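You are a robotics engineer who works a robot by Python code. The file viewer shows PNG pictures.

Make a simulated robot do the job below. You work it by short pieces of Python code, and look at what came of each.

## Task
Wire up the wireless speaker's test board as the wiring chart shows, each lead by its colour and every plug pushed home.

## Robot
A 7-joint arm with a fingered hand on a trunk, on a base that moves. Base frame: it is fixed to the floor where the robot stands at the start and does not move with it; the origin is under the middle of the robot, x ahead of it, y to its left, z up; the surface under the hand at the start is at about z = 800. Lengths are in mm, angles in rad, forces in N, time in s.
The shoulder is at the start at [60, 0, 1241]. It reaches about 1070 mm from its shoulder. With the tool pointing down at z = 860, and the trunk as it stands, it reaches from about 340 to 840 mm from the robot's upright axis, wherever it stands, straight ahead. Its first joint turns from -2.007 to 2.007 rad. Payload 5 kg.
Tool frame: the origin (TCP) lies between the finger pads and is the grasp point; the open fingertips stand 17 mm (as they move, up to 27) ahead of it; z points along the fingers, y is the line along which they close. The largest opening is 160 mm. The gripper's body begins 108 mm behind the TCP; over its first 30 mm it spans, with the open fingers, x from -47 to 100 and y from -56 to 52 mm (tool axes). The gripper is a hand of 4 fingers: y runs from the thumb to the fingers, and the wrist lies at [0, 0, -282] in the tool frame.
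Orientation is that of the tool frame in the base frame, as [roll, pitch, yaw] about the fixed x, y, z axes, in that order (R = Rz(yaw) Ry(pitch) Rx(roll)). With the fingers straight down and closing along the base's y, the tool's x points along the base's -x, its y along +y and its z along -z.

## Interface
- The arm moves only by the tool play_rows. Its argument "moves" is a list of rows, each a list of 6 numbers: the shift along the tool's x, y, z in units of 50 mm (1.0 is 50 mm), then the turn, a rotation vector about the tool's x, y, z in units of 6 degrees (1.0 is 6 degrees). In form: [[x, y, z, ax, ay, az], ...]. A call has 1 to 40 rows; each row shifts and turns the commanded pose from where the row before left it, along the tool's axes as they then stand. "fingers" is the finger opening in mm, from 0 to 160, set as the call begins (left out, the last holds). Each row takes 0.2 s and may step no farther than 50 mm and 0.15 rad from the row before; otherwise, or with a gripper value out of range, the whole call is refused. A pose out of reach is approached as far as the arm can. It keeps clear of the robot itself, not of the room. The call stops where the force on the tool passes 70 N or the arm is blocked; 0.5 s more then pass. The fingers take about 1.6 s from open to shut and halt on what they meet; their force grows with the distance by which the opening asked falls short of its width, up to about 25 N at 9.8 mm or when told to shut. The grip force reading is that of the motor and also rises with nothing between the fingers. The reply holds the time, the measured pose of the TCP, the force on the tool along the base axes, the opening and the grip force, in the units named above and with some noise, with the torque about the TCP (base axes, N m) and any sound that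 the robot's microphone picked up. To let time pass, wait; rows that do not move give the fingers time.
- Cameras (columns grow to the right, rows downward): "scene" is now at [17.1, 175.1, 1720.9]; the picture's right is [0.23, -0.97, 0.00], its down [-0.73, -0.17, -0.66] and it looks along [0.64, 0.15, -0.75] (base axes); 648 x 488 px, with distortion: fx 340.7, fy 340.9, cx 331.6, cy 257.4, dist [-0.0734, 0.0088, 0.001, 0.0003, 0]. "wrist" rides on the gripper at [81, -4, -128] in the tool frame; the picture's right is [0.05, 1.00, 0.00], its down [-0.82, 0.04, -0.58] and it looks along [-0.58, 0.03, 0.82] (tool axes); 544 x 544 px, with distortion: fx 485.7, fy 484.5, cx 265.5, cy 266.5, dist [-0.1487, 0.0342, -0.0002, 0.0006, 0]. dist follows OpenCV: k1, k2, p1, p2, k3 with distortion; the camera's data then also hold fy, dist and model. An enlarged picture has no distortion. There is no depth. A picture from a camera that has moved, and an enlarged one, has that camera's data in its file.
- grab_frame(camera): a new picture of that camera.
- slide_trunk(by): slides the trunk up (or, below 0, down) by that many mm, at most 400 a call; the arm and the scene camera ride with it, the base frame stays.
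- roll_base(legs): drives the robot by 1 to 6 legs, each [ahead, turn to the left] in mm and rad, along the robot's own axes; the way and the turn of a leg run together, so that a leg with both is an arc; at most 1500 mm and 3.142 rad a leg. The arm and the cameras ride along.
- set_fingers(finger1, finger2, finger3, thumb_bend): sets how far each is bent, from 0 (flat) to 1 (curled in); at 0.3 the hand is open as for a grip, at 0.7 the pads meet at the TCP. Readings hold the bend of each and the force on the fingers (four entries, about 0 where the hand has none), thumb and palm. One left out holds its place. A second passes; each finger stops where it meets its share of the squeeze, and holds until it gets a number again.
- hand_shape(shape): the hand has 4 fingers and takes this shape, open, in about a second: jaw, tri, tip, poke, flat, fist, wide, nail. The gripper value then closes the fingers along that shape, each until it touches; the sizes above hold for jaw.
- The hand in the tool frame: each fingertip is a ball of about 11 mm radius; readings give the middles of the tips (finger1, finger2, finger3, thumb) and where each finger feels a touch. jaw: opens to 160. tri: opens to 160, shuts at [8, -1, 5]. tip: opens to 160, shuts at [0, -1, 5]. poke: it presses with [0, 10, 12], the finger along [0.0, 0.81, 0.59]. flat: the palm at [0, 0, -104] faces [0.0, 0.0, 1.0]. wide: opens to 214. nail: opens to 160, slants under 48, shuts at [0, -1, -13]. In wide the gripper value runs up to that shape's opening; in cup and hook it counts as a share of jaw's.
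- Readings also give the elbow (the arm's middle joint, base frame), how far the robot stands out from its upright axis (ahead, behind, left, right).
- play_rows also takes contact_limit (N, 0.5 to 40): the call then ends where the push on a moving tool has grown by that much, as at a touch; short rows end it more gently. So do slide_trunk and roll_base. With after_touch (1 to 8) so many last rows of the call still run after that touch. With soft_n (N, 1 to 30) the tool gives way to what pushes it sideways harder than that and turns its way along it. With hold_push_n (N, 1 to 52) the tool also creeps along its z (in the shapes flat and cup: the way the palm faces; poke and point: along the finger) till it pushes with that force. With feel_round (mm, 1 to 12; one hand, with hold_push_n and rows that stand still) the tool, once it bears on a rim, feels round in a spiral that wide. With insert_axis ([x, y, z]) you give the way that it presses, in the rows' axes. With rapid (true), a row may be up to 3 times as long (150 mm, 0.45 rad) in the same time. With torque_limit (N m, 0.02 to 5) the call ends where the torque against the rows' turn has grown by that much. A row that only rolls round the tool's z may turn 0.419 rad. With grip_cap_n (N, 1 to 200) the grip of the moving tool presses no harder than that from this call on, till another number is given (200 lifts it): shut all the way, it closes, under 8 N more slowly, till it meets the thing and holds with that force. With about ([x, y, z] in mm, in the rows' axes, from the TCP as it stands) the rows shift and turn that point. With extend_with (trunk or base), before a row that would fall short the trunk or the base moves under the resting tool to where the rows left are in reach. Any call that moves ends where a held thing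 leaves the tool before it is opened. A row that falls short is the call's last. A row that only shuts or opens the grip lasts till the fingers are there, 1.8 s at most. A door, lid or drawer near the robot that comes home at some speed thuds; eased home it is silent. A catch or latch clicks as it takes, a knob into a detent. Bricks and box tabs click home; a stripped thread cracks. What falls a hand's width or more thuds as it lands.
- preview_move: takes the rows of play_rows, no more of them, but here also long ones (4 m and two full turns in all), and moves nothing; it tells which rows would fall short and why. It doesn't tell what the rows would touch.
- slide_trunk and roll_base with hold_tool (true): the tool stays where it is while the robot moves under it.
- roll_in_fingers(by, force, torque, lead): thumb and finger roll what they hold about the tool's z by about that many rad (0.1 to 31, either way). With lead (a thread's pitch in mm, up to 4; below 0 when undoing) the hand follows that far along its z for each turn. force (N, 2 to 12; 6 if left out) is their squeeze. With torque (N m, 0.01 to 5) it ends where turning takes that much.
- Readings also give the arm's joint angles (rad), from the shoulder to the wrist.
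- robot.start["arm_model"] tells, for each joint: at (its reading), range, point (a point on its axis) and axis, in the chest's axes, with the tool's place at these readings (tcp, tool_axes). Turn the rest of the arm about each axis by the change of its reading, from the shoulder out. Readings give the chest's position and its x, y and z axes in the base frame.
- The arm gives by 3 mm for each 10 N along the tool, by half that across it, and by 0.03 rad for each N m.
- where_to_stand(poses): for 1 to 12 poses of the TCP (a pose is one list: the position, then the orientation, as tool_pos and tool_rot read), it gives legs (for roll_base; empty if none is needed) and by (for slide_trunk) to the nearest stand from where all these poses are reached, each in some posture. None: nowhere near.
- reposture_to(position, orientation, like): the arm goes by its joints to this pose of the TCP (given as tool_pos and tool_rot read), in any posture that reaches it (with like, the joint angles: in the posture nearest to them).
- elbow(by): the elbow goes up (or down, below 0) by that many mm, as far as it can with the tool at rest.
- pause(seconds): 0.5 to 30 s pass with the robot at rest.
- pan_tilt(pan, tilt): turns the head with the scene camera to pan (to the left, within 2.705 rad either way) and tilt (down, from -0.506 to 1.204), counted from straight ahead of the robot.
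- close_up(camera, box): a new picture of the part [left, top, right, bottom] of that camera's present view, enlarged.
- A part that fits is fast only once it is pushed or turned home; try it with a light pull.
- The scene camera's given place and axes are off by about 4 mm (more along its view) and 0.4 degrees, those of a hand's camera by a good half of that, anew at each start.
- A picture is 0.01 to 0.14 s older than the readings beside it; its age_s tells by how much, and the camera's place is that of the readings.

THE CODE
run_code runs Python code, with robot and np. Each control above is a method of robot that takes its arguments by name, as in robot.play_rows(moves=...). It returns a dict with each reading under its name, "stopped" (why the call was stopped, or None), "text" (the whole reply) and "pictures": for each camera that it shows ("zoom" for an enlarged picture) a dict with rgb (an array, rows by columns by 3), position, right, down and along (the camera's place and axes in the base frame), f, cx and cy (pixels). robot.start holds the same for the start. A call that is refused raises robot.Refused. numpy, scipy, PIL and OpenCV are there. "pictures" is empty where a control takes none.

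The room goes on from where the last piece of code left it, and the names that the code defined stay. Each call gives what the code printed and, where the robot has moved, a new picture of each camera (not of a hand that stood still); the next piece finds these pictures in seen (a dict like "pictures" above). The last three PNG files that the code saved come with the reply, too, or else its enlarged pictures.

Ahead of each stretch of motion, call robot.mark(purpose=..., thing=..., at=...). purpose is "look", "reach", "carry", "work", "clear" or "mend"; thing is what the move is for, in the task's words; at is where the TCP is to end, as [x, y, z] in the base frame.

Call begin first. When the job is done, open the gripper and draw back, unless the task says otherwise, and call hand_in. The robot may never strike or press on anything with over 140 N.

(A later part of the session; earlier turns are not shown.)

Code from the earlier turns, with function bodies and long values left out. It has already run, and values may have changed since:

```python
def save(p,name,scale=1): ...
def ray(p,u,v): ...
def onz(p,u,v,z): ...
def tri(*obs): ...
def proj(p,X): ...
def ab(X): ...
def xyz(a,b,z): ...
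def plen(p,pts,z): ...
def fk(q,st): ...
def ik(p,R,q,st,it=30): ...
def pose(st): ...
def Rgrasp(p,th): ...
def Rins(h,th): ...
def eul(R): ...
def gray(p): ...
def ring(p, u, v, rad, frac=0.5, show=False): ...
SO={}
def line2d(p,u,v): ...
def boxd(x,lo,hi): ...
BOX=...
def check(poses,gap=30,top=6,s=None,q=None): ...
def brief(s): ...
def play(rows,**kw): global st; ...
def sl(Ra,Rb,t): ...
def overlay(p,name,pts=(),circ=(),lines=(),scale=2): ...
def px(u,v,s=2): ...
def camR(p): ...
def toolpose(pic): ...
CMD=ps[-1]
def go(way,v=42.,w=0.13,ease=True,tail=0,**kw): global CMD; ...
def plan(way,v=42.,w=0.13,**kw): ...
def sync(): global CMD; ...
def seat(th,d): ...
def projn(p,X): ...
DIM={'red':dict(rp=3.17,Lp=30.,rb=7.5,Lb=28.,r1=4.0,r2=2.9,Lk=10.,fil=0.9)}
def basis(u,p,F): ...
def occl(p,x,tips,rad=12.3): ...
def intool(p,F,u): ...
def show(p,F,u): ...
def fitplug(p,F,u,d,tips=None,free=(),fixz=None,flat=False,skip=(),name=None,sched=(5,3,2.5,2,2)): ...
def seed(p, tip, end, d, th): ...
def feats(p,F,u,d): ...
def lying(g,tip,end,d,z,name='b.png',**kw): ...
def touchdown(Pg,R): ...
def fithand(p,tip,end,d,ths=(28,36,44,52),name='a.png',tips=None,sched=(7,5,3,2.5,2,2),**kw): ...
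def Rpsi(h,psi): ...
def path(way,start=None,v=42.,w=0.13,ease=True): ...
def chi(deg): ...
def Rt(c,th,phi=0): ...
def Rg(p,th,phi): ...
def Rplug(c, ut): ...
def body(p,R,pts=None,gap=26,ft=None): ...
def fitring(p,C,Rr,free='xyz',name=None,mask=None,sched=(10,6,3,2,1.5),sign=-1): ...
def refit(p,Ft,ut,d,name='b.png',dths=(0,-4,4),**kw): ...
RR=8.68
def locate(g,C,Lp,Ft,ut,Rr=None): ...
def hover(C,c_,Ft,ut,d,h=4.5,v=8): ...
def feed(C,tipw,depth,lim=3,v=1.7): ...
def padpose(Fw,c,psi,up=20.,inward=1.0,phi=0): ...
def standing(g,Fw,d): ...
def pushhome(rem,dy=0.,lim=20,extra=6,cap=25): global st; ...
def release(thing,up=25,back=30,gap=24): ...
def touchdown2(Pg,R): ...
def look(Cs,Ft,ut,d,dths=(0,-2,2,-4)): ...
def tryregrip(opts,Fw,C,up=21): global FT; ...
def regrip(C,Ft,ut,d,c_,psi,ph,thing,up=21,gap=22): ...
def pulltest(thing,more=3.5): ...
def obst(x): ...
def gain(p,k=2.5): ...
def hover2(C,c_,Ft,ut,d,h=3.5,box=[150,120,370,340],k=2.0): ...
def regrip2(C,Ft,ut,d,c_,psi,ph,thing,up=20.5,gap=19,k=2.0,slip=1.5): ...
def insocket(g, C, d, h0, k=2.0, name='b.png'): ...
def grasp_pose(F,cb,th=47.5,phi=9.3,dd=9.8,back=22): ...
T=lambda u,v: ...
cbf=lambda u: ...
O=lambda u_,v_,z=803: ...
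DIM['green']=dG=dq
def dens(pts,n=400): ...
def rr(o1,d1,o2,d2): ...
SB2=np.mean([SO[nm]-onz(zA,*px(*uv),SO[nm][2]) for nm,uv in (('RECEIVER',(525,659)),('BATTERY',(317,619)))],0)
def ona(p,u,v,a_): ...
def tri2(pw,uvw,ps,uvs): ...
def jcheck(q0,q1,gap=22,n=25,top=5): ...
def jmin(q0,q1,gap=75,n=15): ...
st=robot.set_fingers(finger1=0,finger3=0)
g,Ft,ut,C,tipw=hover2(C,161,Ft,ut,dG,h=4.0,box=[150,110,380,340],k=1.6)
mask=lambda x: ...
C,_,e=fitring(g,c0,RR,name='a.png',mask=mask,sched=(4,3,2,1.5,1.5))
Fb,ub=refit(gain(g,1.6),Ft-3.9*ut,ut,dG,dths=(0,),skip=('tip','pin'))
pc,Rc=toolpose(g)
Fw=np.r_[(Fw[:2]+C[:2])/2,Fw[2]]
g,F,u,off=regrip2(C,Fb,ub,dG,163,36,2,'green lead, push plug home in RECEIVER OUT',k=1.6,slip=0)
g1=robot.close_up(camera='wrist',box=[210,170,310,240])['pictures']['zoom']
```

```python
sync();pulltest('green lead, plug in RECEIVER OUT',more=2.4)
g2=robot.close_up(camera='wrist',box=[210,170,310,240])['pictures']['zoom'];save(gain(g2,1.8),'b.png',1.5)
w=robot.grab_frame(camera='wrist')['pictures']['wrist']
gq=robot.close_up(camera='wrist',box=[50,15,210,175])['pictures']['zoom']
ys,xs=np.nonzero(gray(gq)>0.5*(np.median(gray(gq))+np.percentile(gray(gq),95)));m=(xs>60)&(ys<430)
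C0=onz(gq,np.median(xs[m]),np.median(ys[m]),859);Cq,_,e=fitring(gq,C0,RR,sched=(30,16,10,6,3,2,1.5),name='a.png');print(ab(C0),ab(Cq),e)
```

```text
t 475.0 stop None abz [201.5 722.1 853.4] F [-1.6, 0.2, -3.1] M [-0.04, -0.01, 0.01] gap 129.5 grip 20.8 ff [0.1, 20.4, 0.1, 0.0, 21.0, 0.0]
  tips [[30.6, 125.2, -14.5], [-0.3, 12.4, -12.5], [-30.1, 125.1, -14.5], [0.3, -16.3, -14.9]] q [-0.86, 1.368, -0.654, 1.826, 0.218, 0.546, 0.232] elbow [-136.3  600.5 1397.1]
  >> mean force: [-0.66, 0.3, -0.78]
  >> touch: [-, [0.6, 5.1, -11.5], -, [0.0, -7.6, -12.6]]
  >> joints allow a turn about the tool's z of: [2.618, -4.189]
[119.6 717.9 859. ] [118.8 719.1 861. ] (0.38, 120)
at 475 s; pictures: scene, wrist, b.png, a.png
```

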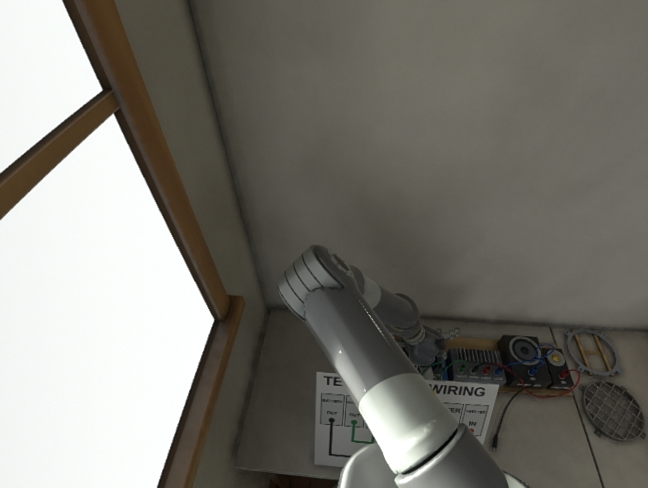

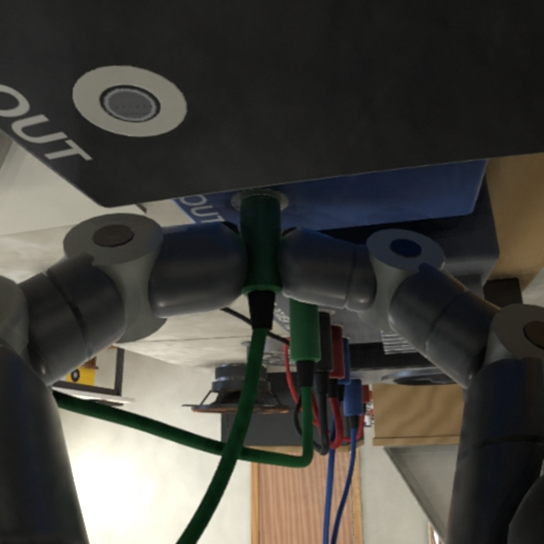

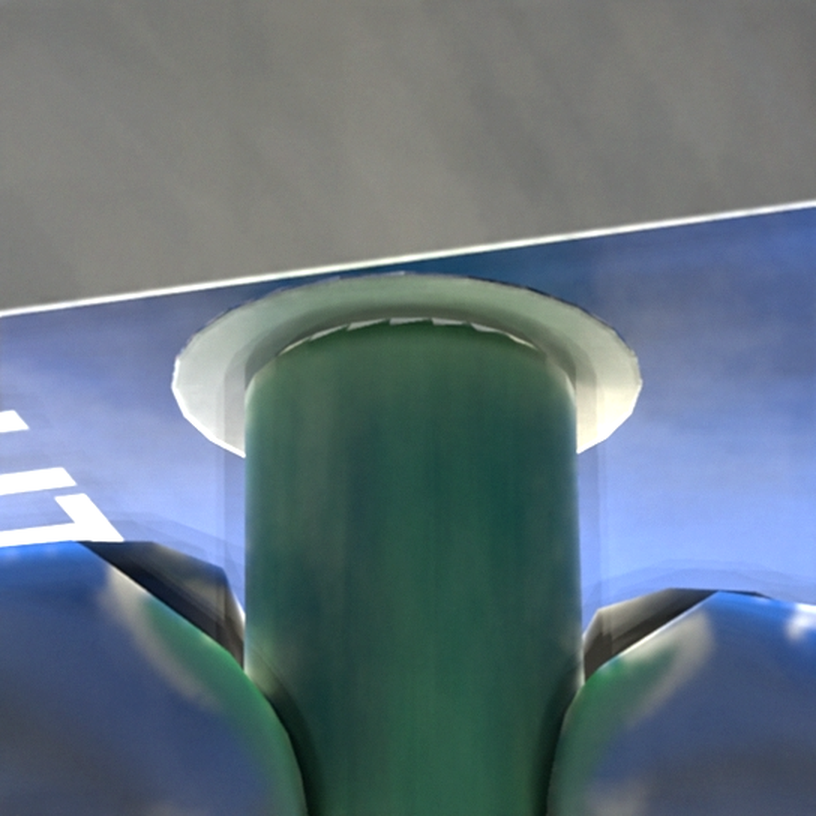

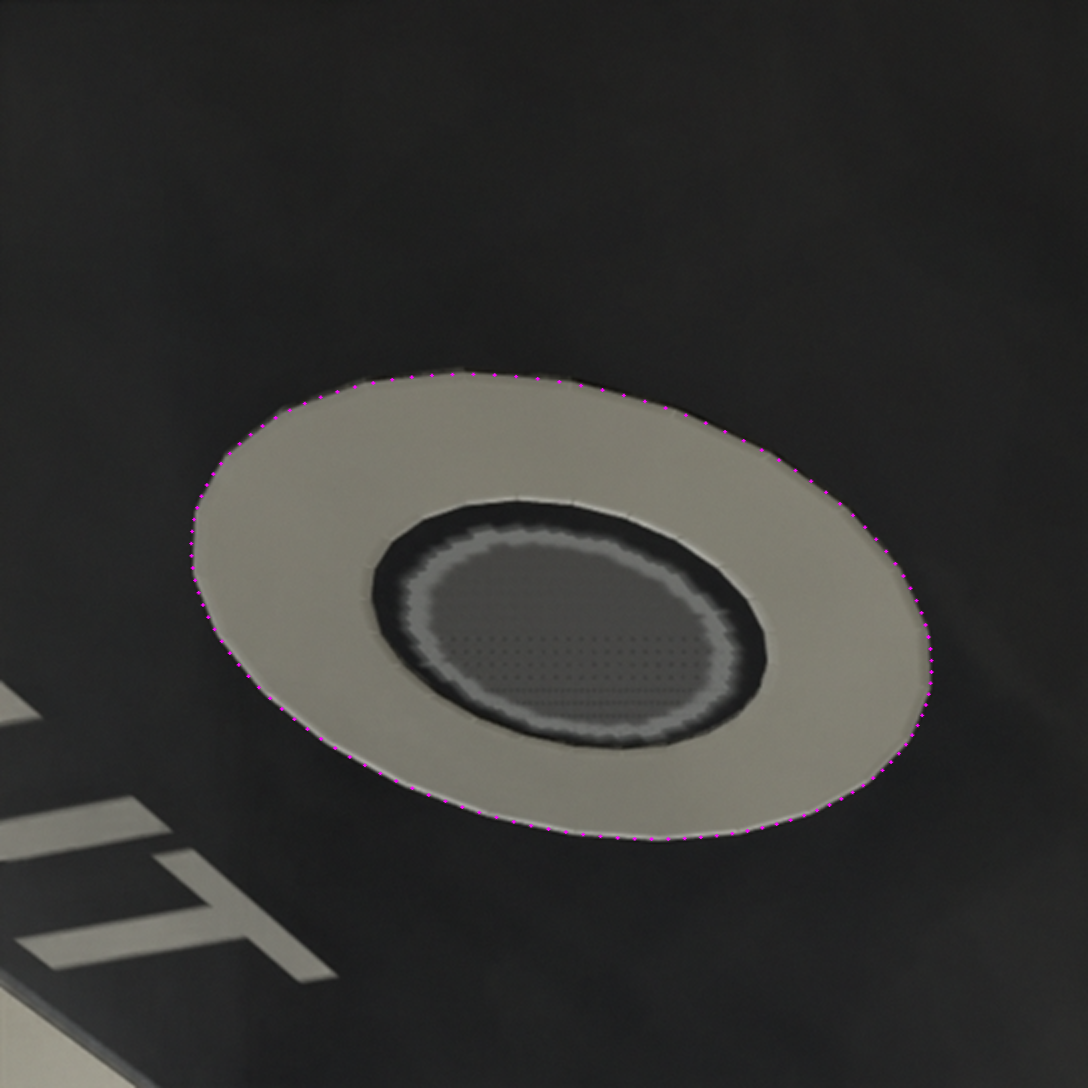

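```python
SO['BATTERY']=xyz(118.6,719.2,860.3);BOX['bat']=((87,697,800),(153,827,860.5))
release('green lead, plug in RECEIVER OUT',gap=22,back=55,up=18)
z=robot.close_up(camera='scene',box=[400,320,540,460])['pictures']['zoom'];save(gain(z,1.6),'a.png',2)
```

```text
t 476.8 stop None abz [199.2 719.7 855. ] F [0.4, 0.2, 0.2] M [-0.02, -0.01, 0.0] gap 22.8 grip 0.0 ff [0.0, 0.1, 0.0, 0.0, 0.0, 0.1]
  tips [[30.2, 119.6, -10.0], [0.4, 22.2, -10.8], [-30.1, 125.1, -14.5], [-0.2, -24.1, -14.2]] q [-0.86, 1.367, -0.654, 1.827, 0.218, 0.546, 0.232] elbow [-137.4  601.4 1397.9]
  >> mean force: [-0.04, 0.21, -1.22]
  >> joints allow a turn about the tool's z of: [2.443, -4.189]
t 478.3 stop None abz [170.9 726.3 915.3] F [-0.2, -0.5, -0.2] M [-0.01, 0.0, -0.01] gap 22.8 grip 0.0 ff [0.1, 0.0, 0.0, 0.1, 0.1, 0.0]
  tips [[30.2, 117.9, -9.2], [0.4, 22.2, -10.8], [-30.1, 125.1, -14.5], [-0.2, -24.1, -14.2]] q [-0.944, 1.237, -0.71, 1.888, 0.154, 0.654, 0.211] elbow [-151.8  574.6 1448.1]
  >> joints allow a turn about the tool's z of: [2.967, -4.189]
at 478 s; pictures: scene, wrist, a.png
```

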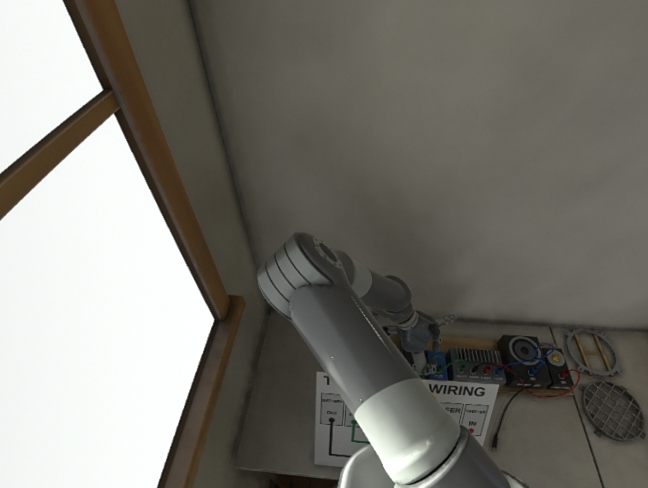

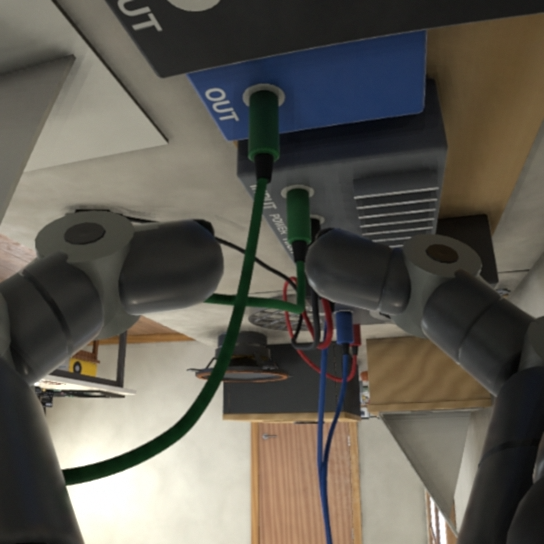

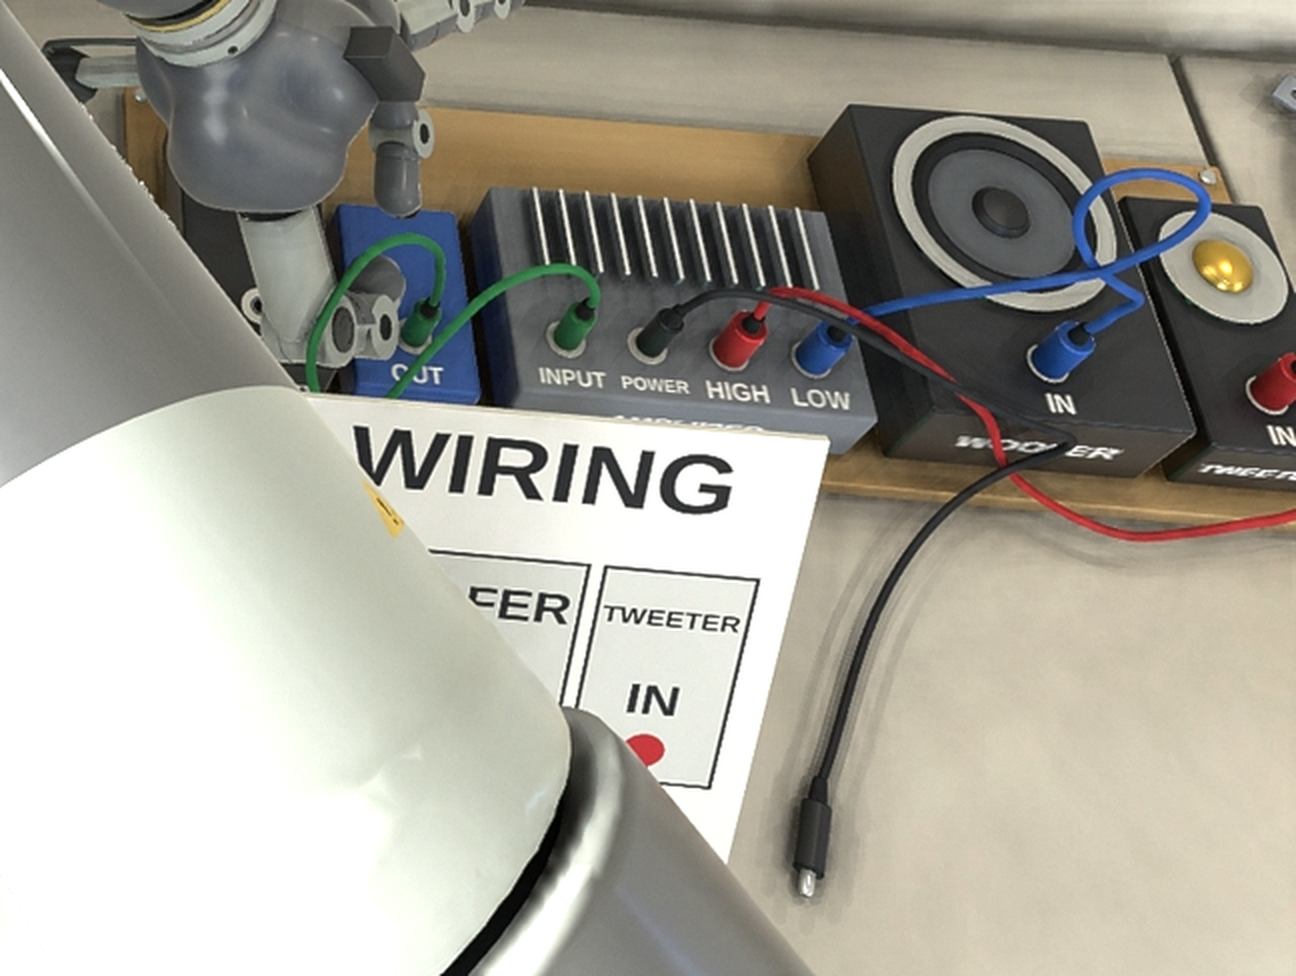

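```python
dB=DIM['black']
z2=robot.close_up(camera='scene',box=[478,425,518,455])['pictures']['zoom'];save(gain(z2,1.6),'a.png',2)
t=onz(z,*px(807,896),806.4)+SB2;e=onz(z,*px(821,780),806.4)+SB2;print(ab(t),ab(e),np.linalg.norm(t-e),cbf(t-e))
for uv in ((850,680),(890,585),(950,505),(1020,465),(1072,442)):print(uv,[ab(onz(z,*px(*uv),zz_)+SB2).round(0).tolist() for zz_ in (803,830,860)])
print('chart corner',ab(onz(z,*px(828,438),1058)+SB2))
w=seen['wrist']
cs=dens([(428,300),(441,270),(435,243),(405,238),(365,258),(330,300),(312,350),(315,392)]);rs=[ray(z,*px(*c_)) for c_ in cs]
for uv in ((262,190),(240,310),(215,380),(180,432),(130,462),(70,477)):
    o,d_=ray(w,*uv);res=[rr(o,d_,o2+SB2,d2) for o2,d2 in rs];j=np.argmin([r_[1] for r_ in res]);print(uv,ab(res[j][0]),round(res[j][1],1),cs[j].round(0))
```

```text
[334.5 513.1 806.4] [350.3 557.5 806.4] 47.055160434431464 250.43947229764416
(850, 680) [[373.0, 600.0, 803.0], [361.0, 591.0, 830.0], [348.0, 582.0, 860.0]]
(890, 585) [[401.0, 642.0, 803.0], [388.0, 632.0, 830.0], [374.0, 621.0, 860.0]]
(950, 505) [[437.0, 680.0, 803.0], [423.0, 669.0, 830.0], [408.0, 658.0, 860.0]]
(1020, 465) [[474.0, 702.0, 803.0], [459.0, 690.0, 830.0], [443.0, 678.0, 860.0]]
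(1072, 442) [[501.0, 715.0, 803.0], [485.0, 703.0, 830.0], [468.0, 690.0, 860.0]]
chart corner [ 270.  599. 1058.]
(262, 190) [158.9 727.8 902.4] 0.0 [368. 256.]
(240, 310) [163.7 719.9 937.4] 0.0 [400. 239.]
(215, 380) [169.  710.8 956.5] 0.0 [425. 240.]
(180, 432) [169.3 700.2 971.3] 0.0 [438. 248.]
(130, 462) [166.7 685.7 980.2] 0.0 [441. 272.]
(70, 477) [135.9 687.5 982. ] 0.0 [364. 259.]
at 478 s; pictures: a.png
```

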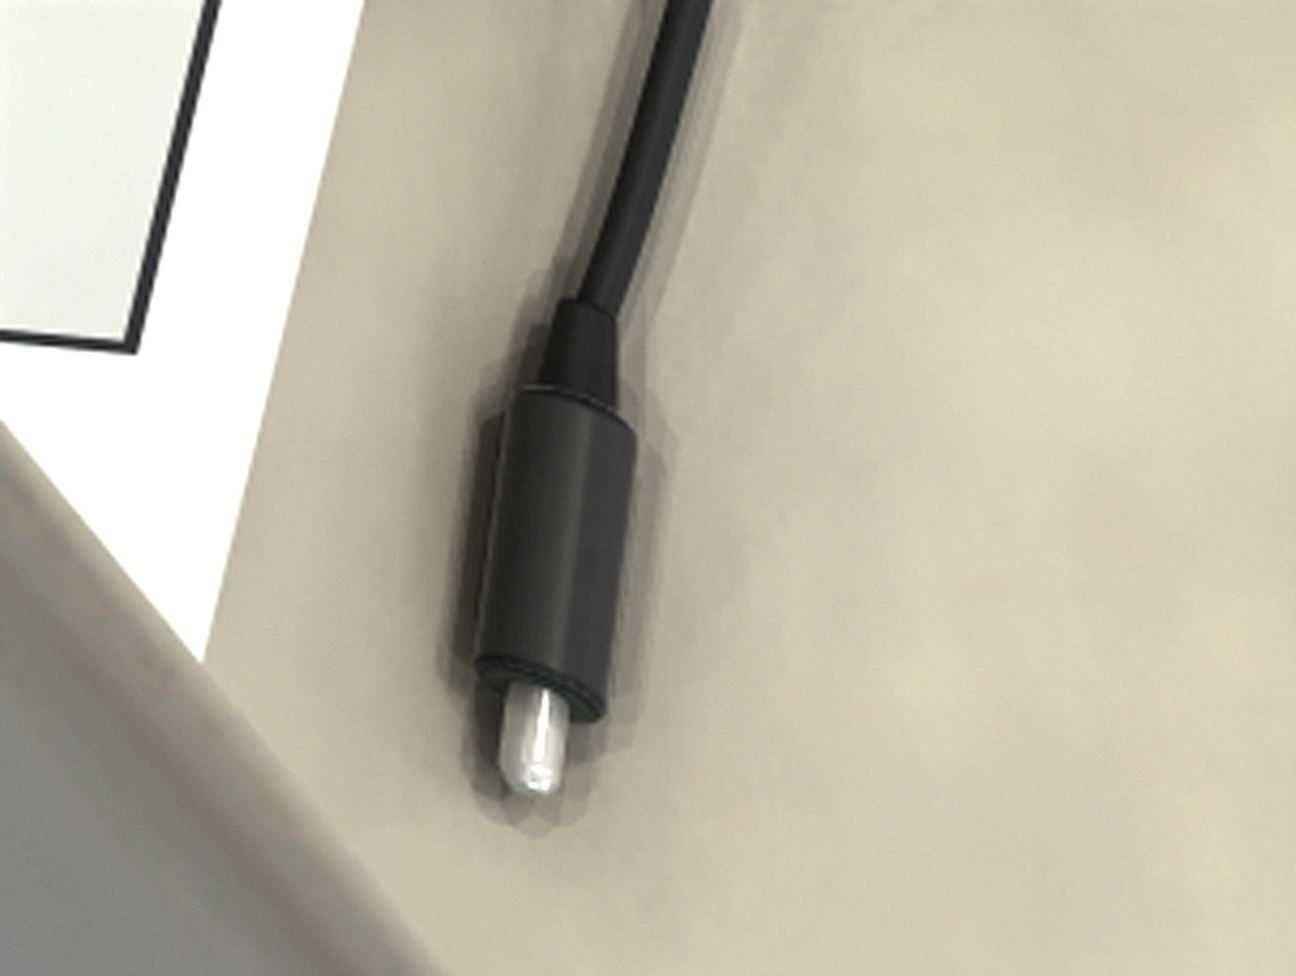

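```python
for i,(bb,zz_) in enumerate(((624,830),(615,860),(606,890),(598,920),(589,950),(581,980),(572,1010))):BOX['strutR%d'%i]=((179,540,803),(189,bb,zz_))
BOX['greenR']=((150,660,850),(200,730,990));BOX['greenL']=((110,600,880),(262,700,990))
sync();FT=None
t=onz(z2,*px(533,790),806.4)+SB2;e=onz(z2,*px(592,305),806.4)+SB2;uB=(t-e)/np.linalg.norm(t-e);FB=t-uB*dB['Lp'];print(ab(FB),cbf(uB),np.linalg.norm(t-e))
for ch,th in ((248,42),(240,42),(234,42),(234,45),(228,42),(228,46)):
    R8=Rt(ch,th,9.5);Pg=FB-22*uB-R8@seat(th,10.2);print(ch,th,ab(Pg),'wrist',ab(Pg+R8@[0,0,-282]),'box',ab(Pg+R8@[-55,-10,-185]))
    qg,e_=ik(Pg,R8,[0.5,1.2,0,1.6,0.5,1.3,-2.0],st,it=80);check([(Pg,R8)],q=qg,gap=20,top=11)
```

```text
[337.9 522.5 806.4] 250.38776997299675 47.80624748533958
248 42 [340.6 535.2 806.6] wrist [ 443.3  697.2 1013.3] box [426.8 677.9 904.2]
1 rows; ikerr 0.0 q [0.52, 1.39, -0.06, 1.49, -0.35, 1.18, -2.24] elbow [ 338.1  600.7 1381.6]
   [((-51.0, 0), ('fore', 'blueW')), ((-32.8, 0), ('box', 'redG2')), ((-30.4, 0), ('hand', 'redG2')), ((-2.9, 0), ('palm', 'redG2')), ((-1.6, 0), ('thm', 'table')), ((0.1, 0), ('box', 'redG')), ((1.6, 0), ('th', 'table')), ((3.0, 0), ('f3', 'plate')), ((5.1, 0), ('box', 'blueW')), ((6.0, 0), ('f3', 'table')), ((7.1, 0), ('f2', 'table'))]
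240 42 [339.5 535.9 806.6] wrist [ 463.8  682.  1013.3] box [444.8 665.3 904.2]
1 rows; ikerr 0.0 q [0.54, 1.39, -0.1, 1.48, -0.24, 1.2, -2.25] elbow [ 344.9  595.4 1379.9]
   [((-35.9, 0), ('fore', 'blueW')), ((-33.1, 0), ('hand', 'redG2')), ((-32.8, 0), ('box', 'redG2')), ((-1.6, 0), ('thm', 'table')), ((1.2, 0), ('f1', 'greenL')), ((1.6, 0), ('th', 'table')), ((3.0, 0), ('f3', 'plate')), ((6.0, 0), ('f3', 'table')), ((7.1, 0), ('f2', 'table')), ((8.9, 0), ('f3n', 'plate')), ((9.1, 0), ('palm', 'redG2'))]
234 42 [338.8 536.5 806.6] wrist [ 477.7  668.9 1013.3] box [457.  654.2 904.2]
1 rows; ikerr 0.0 q [0.55, 1.4, -0.12, 1.48, -0.15, 1.21, -2.26] elbow [ 350.7  590.7 1379. ]
   [((-32.8, 0), ('box', 'redG2')), ((-28.8, 0), ('hand', 'redG2')), ((-22.7, 0), ('fore', 'blueW')), ((-3.1, 0), ('f1', 'greenL')), ((-1.6, 0), ('thm', 'table')), ((1.6, 0), ('th', 'table')), ((3.0, 0), ('f3', 'plate')), ((6.0, 0), ('f3', 'table')), ((7.1, 0), ('f2', 'table')), ((11.5, 0), ('f3n', 'plate')), ((11.9, 0), ('f3n', 'table'))]
234 45 [338.5 536.1 807.1] wrist [ 482.4  678.  1003.7] box [458.5 658.7 896.1]
1 rows; ikerr 0.0 q [0.56, 1.43, -0.11, 1.42, -0.22, 1.3, -2.26] elbow [ 352.6  590.  1366.3]
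   [((-40.9, 0), ('box', 'redG2')), ((-33.6, 0), ('hand', 'redG2')), ((-31.9, 0), ('fore', 'blueW')), ((-2.7, 0), ('f1', 'greenL')), ((-1.7, 0), ('thm', 'table')), ((1.6, 0), ('th', 'table')), ((1.9, 0), ('f3', 'plate')), ((4.9, 0), ('f3', 'table')), ((7.2, 0), ('f2', 'table')), ((9.8, 0), ('f3n', 'plate')), ((10.6, 0), ('f3n', 'table'))]
228 42 [338.1 537.3 806.6] wrist [ 490.1  654.3 1013.3] box [468.  641.9 904.2]
1 rows; ikerr 0.0 q [0.57, 1.4, -0.14, 1.48, -0.07, 1.22, -2.25] elbow [ 356.8  585.3 1378.7]
   [((-32.8, 0), ('box', 'redG2')), ((-21.5, 0), ('hand', 'redG2')), ((-8.2, 0), ('fore', 'blueW')), ((-1.6, 0), ('thm', 'table')), ((1.2, 0), ('f1', 'greenL')), ((1.6, 0), ('th', 'table')), ((4.3, 0), ('f3', 'plate')), ((5.5, 0), ('palm', 'redG2')), ((6.0, 0), ('f3', 'table')), ((7.1, 0), ('f2', 'table')), ((11.9, 0), ('f3n', 'table'))]
228 46 [337.7 536.7 807.2] wrist [ 497.5  665.8 1000.4] box [470.6 647.5 893.3]
1 rows; ikerr 0.0 q [0.58, 1.44, -0.13, 1.4, -0.16, 1.34, -2.26] elbow [ 359.7  583.9 1361.5]
   [((-39.5, 0), ('box', 'redG2')), ((-27.3, 0), ('hand', 'redG2')), ((-19.7, 0), ('fore', 'blueW')), ((-1.7, 0), ('thm', 'table')), ((1.2, 0), ('f1', 'greenL')), ((1.6, 0), ('th', 'table')), ((2.4, 0), ('f3', 'plate')), ((3.6, 0), ('palm', 'redG2')), ((4.5, 0), ('f3', 'table')), ((7.2, 0), ('f2', 'table')), ((10.1, 0), ('f3n', 'table'))]
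at 478 s; pictures: none, as the robot has not moved
```

```python
R8=Rt(233,43,9.7);Pg=FB-22*uB-R8@seat(43,10.2)
way=[(xyz(130,762,965),Rt(163,-30,2)),(xyz(160,765,1060),Rt(168,-12,0)),(xyz(285,700,1075),Rt(190,6,0)),(xyz(375,590,1000),Rt(222,18,4)),(xyz(372,545,895),Rt(231,36,8)),(Pg+xyz(4,0,45),R8)]
q=plan(way,gap=22,top=12)
rows,ps=path(way+[(Pg,R8)],start=CMD)
qq=np.array(st['joint angles'])
for i,(p_,R_) in enumerate(ps):
    qq,e=ik(p_,R_,qq,st)
    if i%3==0 or i==len(ps)-1:print(i,qq.round(2).tolist(),ab(fk(qq,st)[2][3]).round(0))
print(robot.preview_move(moves=rows)['text'][:300])
```

```text
19 rows; ikerr 0.0001 q [0.57, 1.3, -0.11, 1.55, -0.2, 1.27, -2.26] elbow [ 352.7  582.8 1416.7]
   [((-23.0, 18), ('fore', 'blueW')), ((-18.5, 0), ('thm', 'greenL')), ((-17.2, 0), ('thk', 'greenL')), ((-11.2, 17), ('f1n', 'greenL')), ((-10.2, 17), ('f1', 'greenL')), ((-3.5, 0), ('th', 'greenR')), ((-1.6, 18), ('hand', 'redG2')), ((-1.3, 0), ('thb', 'greenL')), ((1.0, 17), ('f3n', 'greenL')), ((3.6, 0), ('thm', 'greenR')), ((4.2, 17), ('f3', 'greenL')), ((5.3, 0), ('th', 'greenL'))]
0 [-0.95, 1.22, -0.72, 1.87, 0.14, 0.69, 0.21] [-154.  571. 1456.]
3 [-0.82, 0.84, -0.7, 1.97, 0.12, 0.72, -0.05] [ -75.  552. 1585.]
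6 [-0.32, 0.56, -0.47, 2.09, 0.2, 0.67, -0.65] [  74.  531. 1659.]
9 [0.17, 0.54, -0.28, 2.06, 0.18, 0.81, -1.36] [ 181.  514. 1662.]
12 [0.46, 0.67, -0.19, 2.02, 0.09, 0.86, -1.88] [ 257.  515. 1630.]
15 [0.58, 1.0, -0.14, 1.78, -0.08, 1.06, -2.17] [ 333.  551. 1528.]
18 [0.57, 1.36, -0.11, 1.5, -0.19, 1.25, -2.25] [ 355.  585. 1394.]
19 [0.57, 1.41, -0.11, 1.46, -0.18, 1.24, -2.24] [ 356.  586. 1375.]
every row is in reach
fingertips at the last pose, as now bent (base frame): [[625.0, 132.0, 854.0], [643.0, 38.0, 819.0], [674.0, 141.0, 819.0], [642.0, -8.0, 814.0]]
at 478 s; pictures: scene, wrist
```

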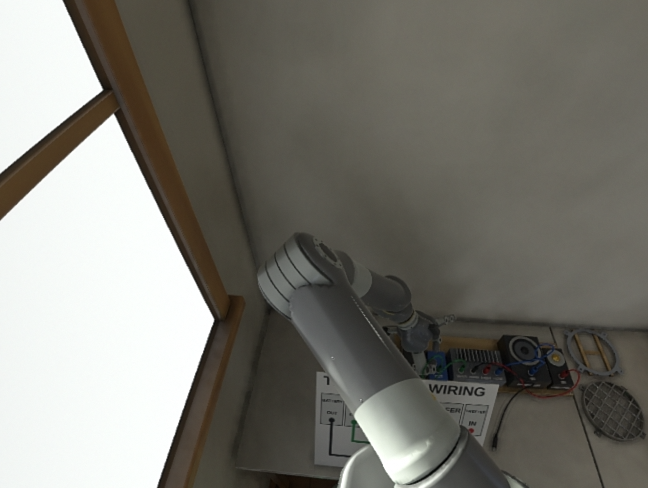

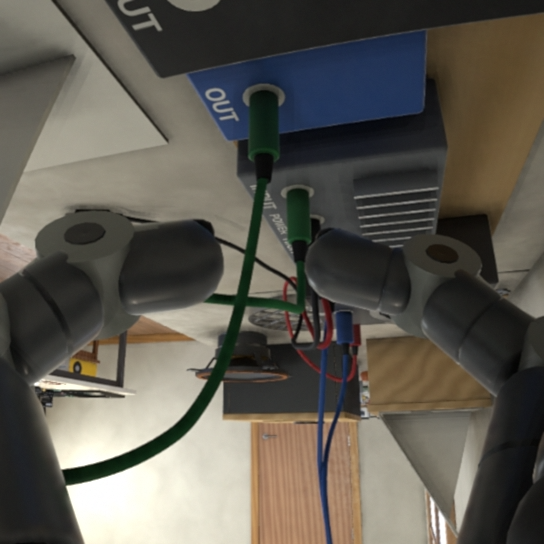

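```python
gL_=BOX.pop('greenL');gR_=BOX.pop('greenR')
way1=[(xyz(135,738,928),Rt(163,-35,2)),(xyz(108,772,980),Rt(163,-28,2)),(xyz(150,772,1062),Rt(168,-13,0)),(xyz(255,720,1075),Rt(184,2,0))]
q=plan(way1,gap=22,top=5)
robot.mark(purpose='reach',thing='black lead, second plug',at=Pg.tolist())
go(way1,v=40)
w=robot.grab_frame(camera='wrist')['pictures']['wrist']
z=robot.close_up(camera='scene',box=[380,310,520,410])['pictures']['zoom'];save(gain(z,1.6),'a.png',2)
```

```text
10 rows; ikerr 0.0001 q [-0.11, 0.53, -0.39, 2.1, 0.22, 0.7, -0.97] elbow [ 121.8  521.3 1666.3]
   [((19.8, 4), ('f1n', 'back')), ((23.0, 4), ('f1', 'back')), ((34.5, 4), ('f3n', 'back')), ((37.7, 4), ('f3', 'back')), ((54.0, 0), ('f1', 'bat'))]
t 480.8 stop None abz [ 254.3  720.  1076.5] F [-0.6, 0.1, 0.5] M [0.01, 0.02, 0.02] gap 22.7 grip 0.1 ff [0.0, 0.0, 0.1, 0.0, 0.0, 0.0]
  tips [[30.0, 118.6, -9.9], [0.4, 22.2, -10.8], [-30.1, 125.1, -14.5], [-0.2, -24.1, -14.2]] q [-0.126, 0.525, -0.41, 2.105, 0.239, 0.702, -0.977] elbow [ 119.3  520.2 1666.9]
  >> joints allow a turn about the tool's z of: [5.411, -2.967]
at 481 s; pictures: scene, wrist, a.png
```

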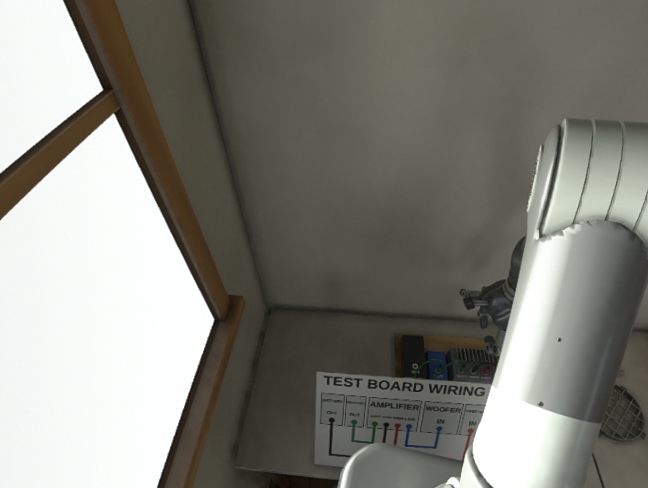

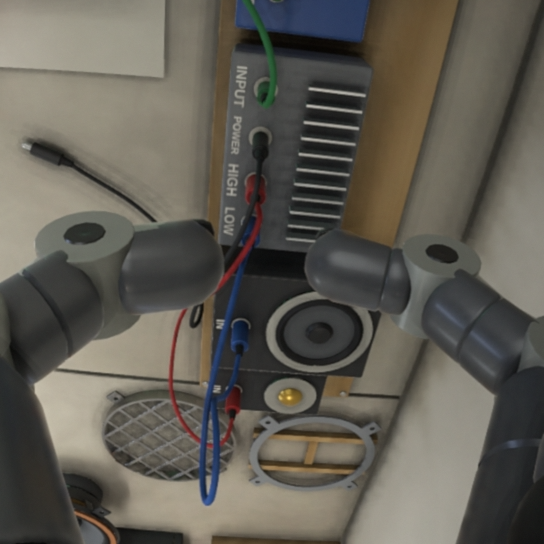

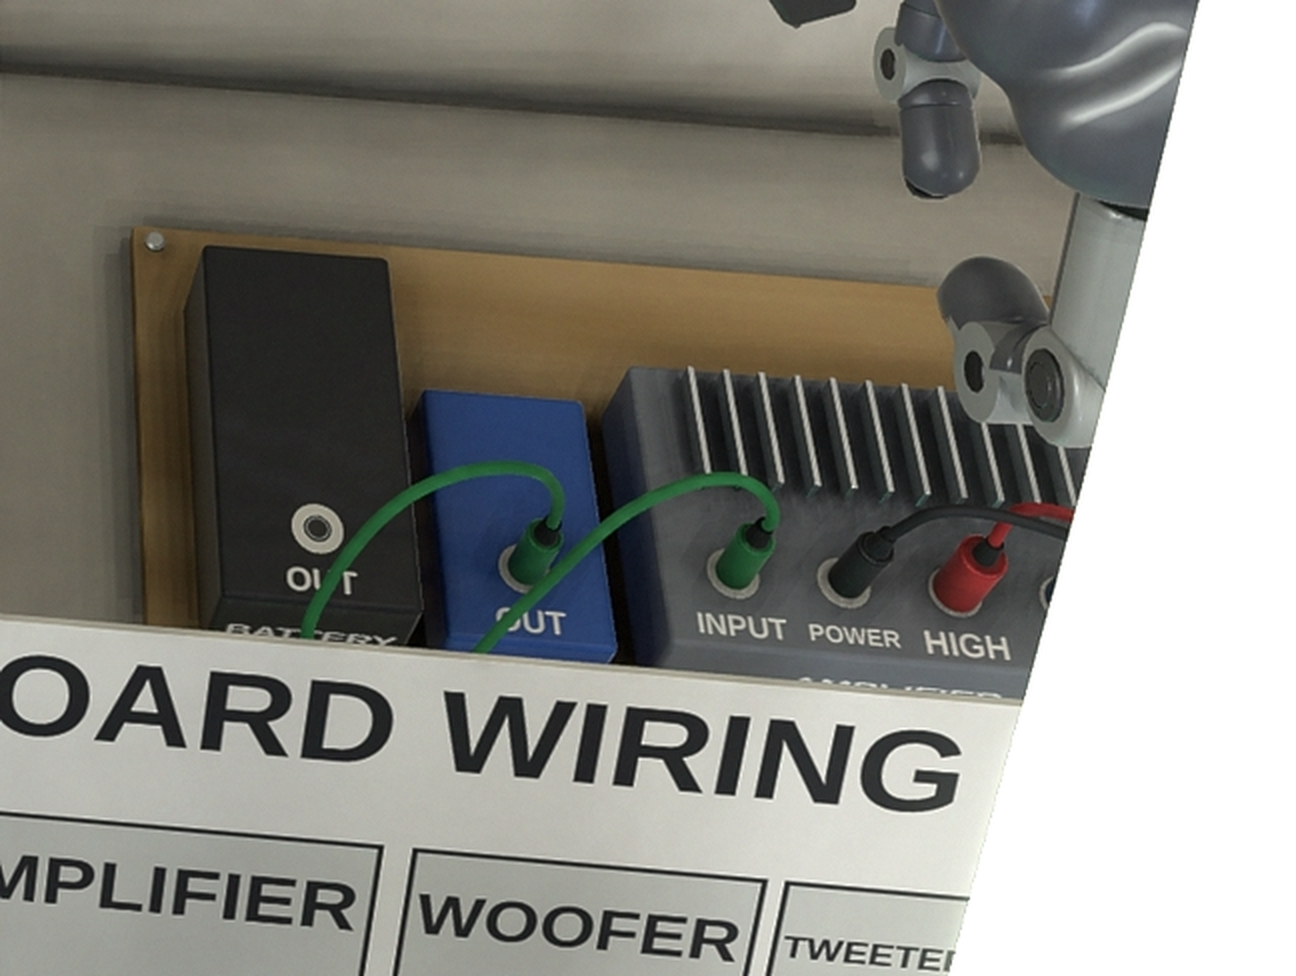

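```python
for uv in ((207,502),(212,400),(225,330)):
    print(uv,[ab(ona(w,*uv,a_)).round(0).tolist() for a_ in (420,450,480,510)])
g=robot.close_up(camera='wrist',box=[5,110,105,210])['pictures']['zoom']
s=544/100*2;F,u=lying(gain(g,1.6),((23.5-5)*s,(145-110)*s),((73-5)*s,(163.5-110)*s),dB,806.4,sched=(8,5,3,2));print(cbf(u))
way=[(xyz(340,645,1050),Rt(210,12,2)),(xyz(380,575,980),Rt(224,21,5)),(xyz(372,543,895),Rt(231,36,8)),(Pg+xyz(4,0,45),R8)]
q=plan(way,gap=22,top=10)
```

```text
(207, 502) [[420.0, 708.0, 1069.0], [450.0, 708.0, 1052.0], [480.0, 708.0, 1035.0], [510.0, 708.0, 1017.0]]
(212, 400) [[420.0, 705.0, 998.0], [450.0, 705.0, 972.0], [480.0, 704.0, 946.0], [510.0, 703.0, 920.0]]
(225, 330) [[420.0, 709.0, 929.0], [450.0, 709.0, 894.0], [480.0, 709.0, 860.0], [510.0, 709.0, 825.0]]
len 46.7/48.5 (0.843, 106) [338.2 524.  806.4] yaw -163.1
253.04450637299175
12 rows; ikerr 0.0001 q [0.55, 1.3, -0.14, 1.55, -0.17, 1.27, -2.28] elbow [ 348.3  586.4 1415.9]
   [((-23.1, 11), ('fore', 'blueW')), ((-1.6, 11), ('hand', 'redG2')), ((9.4, 11), ('box', 'redG2')), ((11.6, 11), ('palm', 'redG2')), ((26.6, 6), ('f3', 'blueW')), ((28.7, 10), ('f3', 'redG2')), ((29.4, 11), ('hand', 'blueW')), ((29.5, 11), ('box', 'blueW')), ((36.5, 11), ('box', 'redG')), ((37.1, 8), ('f3n', 'blackP'))]
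at 481 s; pictures: b.png
```

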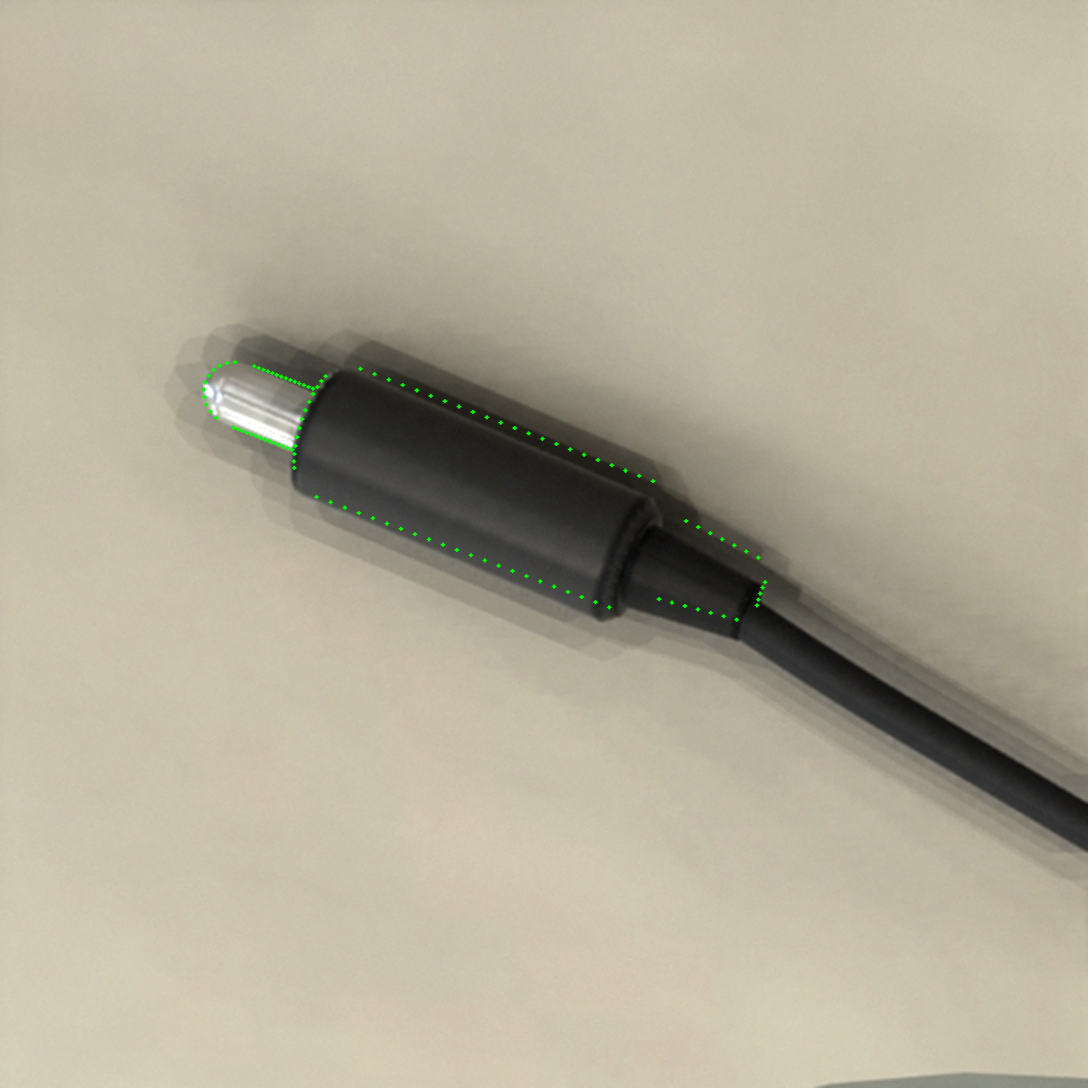

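```python
R8=Rt(231,42.5,9.7);Pg=FB-22*uB-R8@seat(42.5,10.2)
way=[(xyz(340,645,1050),Rt(210,12,2)),(xyz(380,572,980),Rt(224,21,5)),(xyz(370,542,892),Rt(229,36,8)),(Pg+xyz(2,0,30),R8)]
q=plan(way,gap=22,top=4)
go(way,v=36,w=0.12,fingers=21)
g=robot.close_up(camera='wrist',box=[135,130,375,370])['pictures']['zoom']
t_=projn(g,np.array([FB+dB['Lp']*uB,FB-(dB['Lb']+dB['Lk'])*uB]))*2
F,u=lying(gain(g,1.6),t_[0],t_[1],dB,806.4,sched=(10,6,4,3,2));print(cbf(u))
```

```text
12 rows; ikerr 0.0001 q [0.57, 1.33, -0.13, 1.53, -0.14, 1.24, -2.26] elbow [ 353.4  584.4 1404.8]
   [((-16.7, 11), ('fore', 'blueW')), ((-11.7, 11), ('hand', 'redG2')), ((-4.2, 11), ('box', 'redG2')), ((5.0, 10), ('palm', 'redG2'))]
t 483.8 stop None abz [339.8 536.2 838. ] F [-0.2, 0.4, -0.1] M [0.0, 0.01, 0.01] gap 21.0 grip 0.1 ff [0.1, 0.1, 0.0, 0.0, 0.0, 0.0]
  tips [[30.0, 124.7, -15.1], [0.5, 21.5, -11.6], [-30.1, 125.1, -14.5], [0.5, -22.4, -14.2]] q [0.565, 1.326, -0.136, 1.534, -0.133, 1.248, -2.265] elbow [ 355.4  586.8 1405.5]
  >> joints allow a turn about the tool's z of: [4.887, -1.222]
len 48.5/48.5 (0.419, 124) [337.8 523.7 806.4] yaw -165.9
250.2502728864228
at 484 s; pictures: scene, wrist, b.png
```

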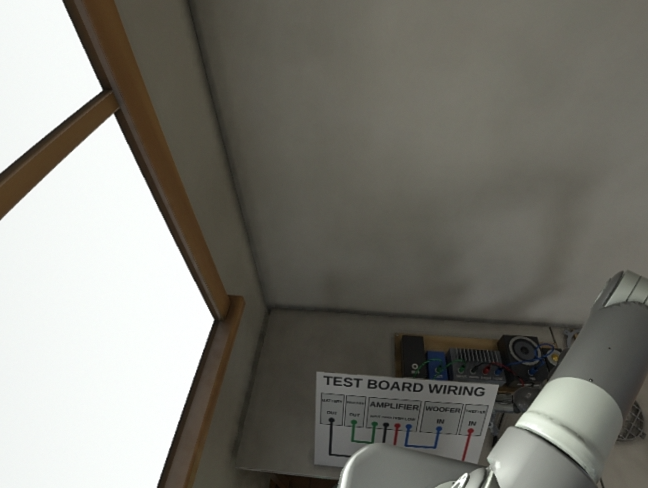

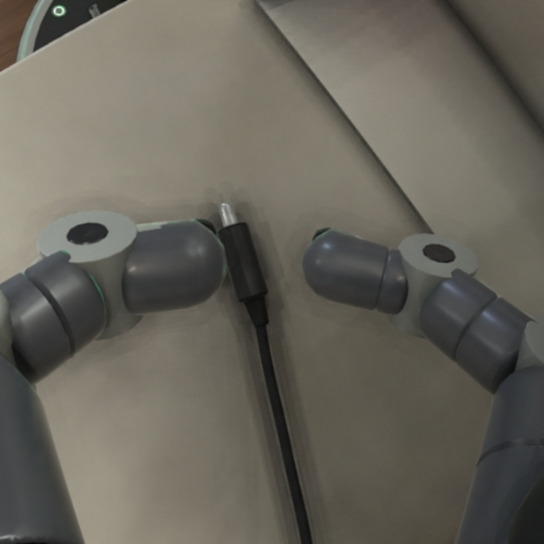

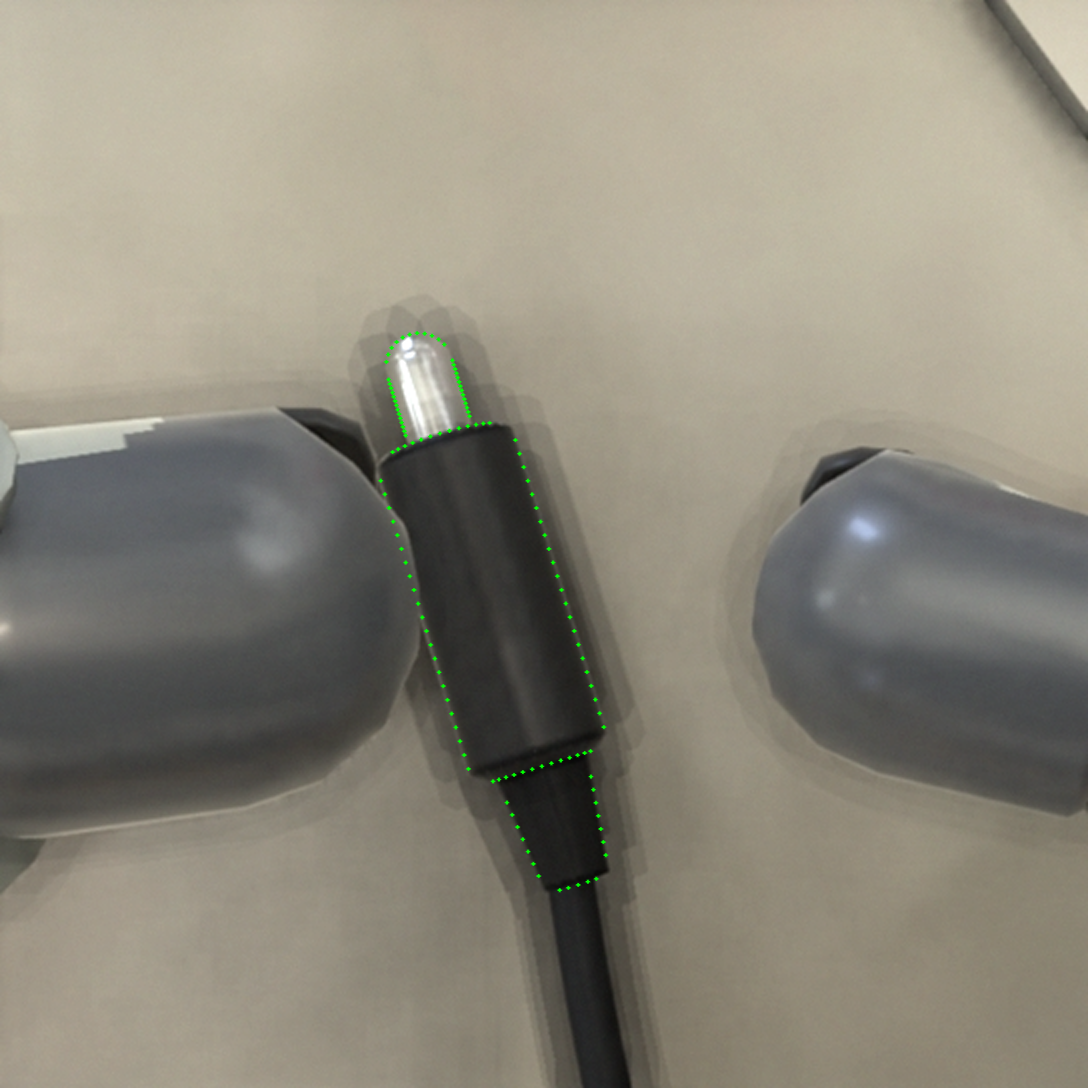

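```python
Pg=F-21.3*u-R8@seat(42.5,10.2)
touchdown(Pg,R8)
g0=robot.close_up(camera='wrist',box=[135,130,375,370])['pictures']['zoom']
Fq,uq,_,er=fitplug(gain(g0,1.6),F,u,dB,sched=(8,5,3,2,1.5),tips=st['fingertips'],fixz=806.4,flat=True,name='a.png');print(er,ab(Fq),cbf(uq))
if st['stopped'] and abs(CMD[0][2]-Pg[2])<2.8 and np.linalg.norm(Fq-F)<3:
    play([[0]*6],fingers=0,grip_cap_n=6)
g=robot.close_up(camera='wrist',box=[135,130,375,370])['pictures']['zoom'];save(gain(g,1.6),'b.png',2)
```

```text
t 485.1 stop None abz [337.8 537.9 810.4] F [-0.8, -0.4, -1.1] M [0.01, -0.01, -0.01] gap 21.0 grip 0.1 ff [0.0, 0.1, 0.0, 0.0, 0.0, 0.0]
  tips [[30.0, 124.7, -15.1], [0.5, 21.5, -11.6], [-30.1, 125.1, -14.5], [0.5, -22.4, -14.2]] q [0.567, 1.388, -0.126, 1.487, -0.126, 1.218, -2.253] elbow [ 355.6  587.  1380.2]
  >> joints allow a turn about the tool's z of: [4.712, -1.222]
t 486.4 stop stopped in row 4: the force on the tool changed by as much as was asked; the commanded pose now lies on the row's line, as far along as the tool got abz [340.3 538.7 807.5] F [0.3, 0.3, 1.5] M [-0.04, -0.06, 0.02] gap 20.8 grip 0.1 ff [0.1, 0.0, 0.0, 0.0, 1.2, 0.0]
  tips [[30.0, 124.7, -15.1], [0.5, 21.5, -11.6], [-30.1, 125.1, -14.5], [0.5, -22.4, -14.2]] q [0.569, 1.395, -0.126, 1.478, -0.126, 1.216, -2.251] elbow [ 357.9  590.2 1381.4]
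  >> touch: [-, -, -, [-8.1, -24.2, -2.0]]
  >> joints allow a turn about the tool's z of: [4.712, -1.222]
  >> stopped in row 4: the force on the tool changed by as much as was asked; the commanded pose now lies on the row's line, as far along as the tool got
[339.3 537.8 807. ] [338.1 537.3 806.6]
(0.296, 127) [338.4 523.  806.4] 250.1789629477122
t 487.9 stop None abz [340.1 538.7 807.4] F [0.3, 0.4, 1.6] M [0.12, -0.05, 0.0] gap 4.8 grip 3.1 ff [0.0, 2.0, 1.2, 0.0, 2.0, 0.1]
  tips [[30.6, 113.1, -6.3], [0.0, 11.1, -12.2], [-30.7, 116.1, -8.5], [0.0, -16.5, -14.4]] q [0.569, 1.395, -0.126, 1.478, -0.126, 1.218, -2.253] elbow [ 357.9  590.2 1381.4]
  >> mean force: [-0.1, 0.01, 0.65]
  >> touch: [-, [-4.0, 4.3, -3.6], [-37.4, 113.8, -1.3], [-3.0, -8.2, -1.0]]
  >> joints allow a turn about the tool's z of: [4.712, -1.222]
at 488 s; pictures: scene, wrist, a.png, b.png
```

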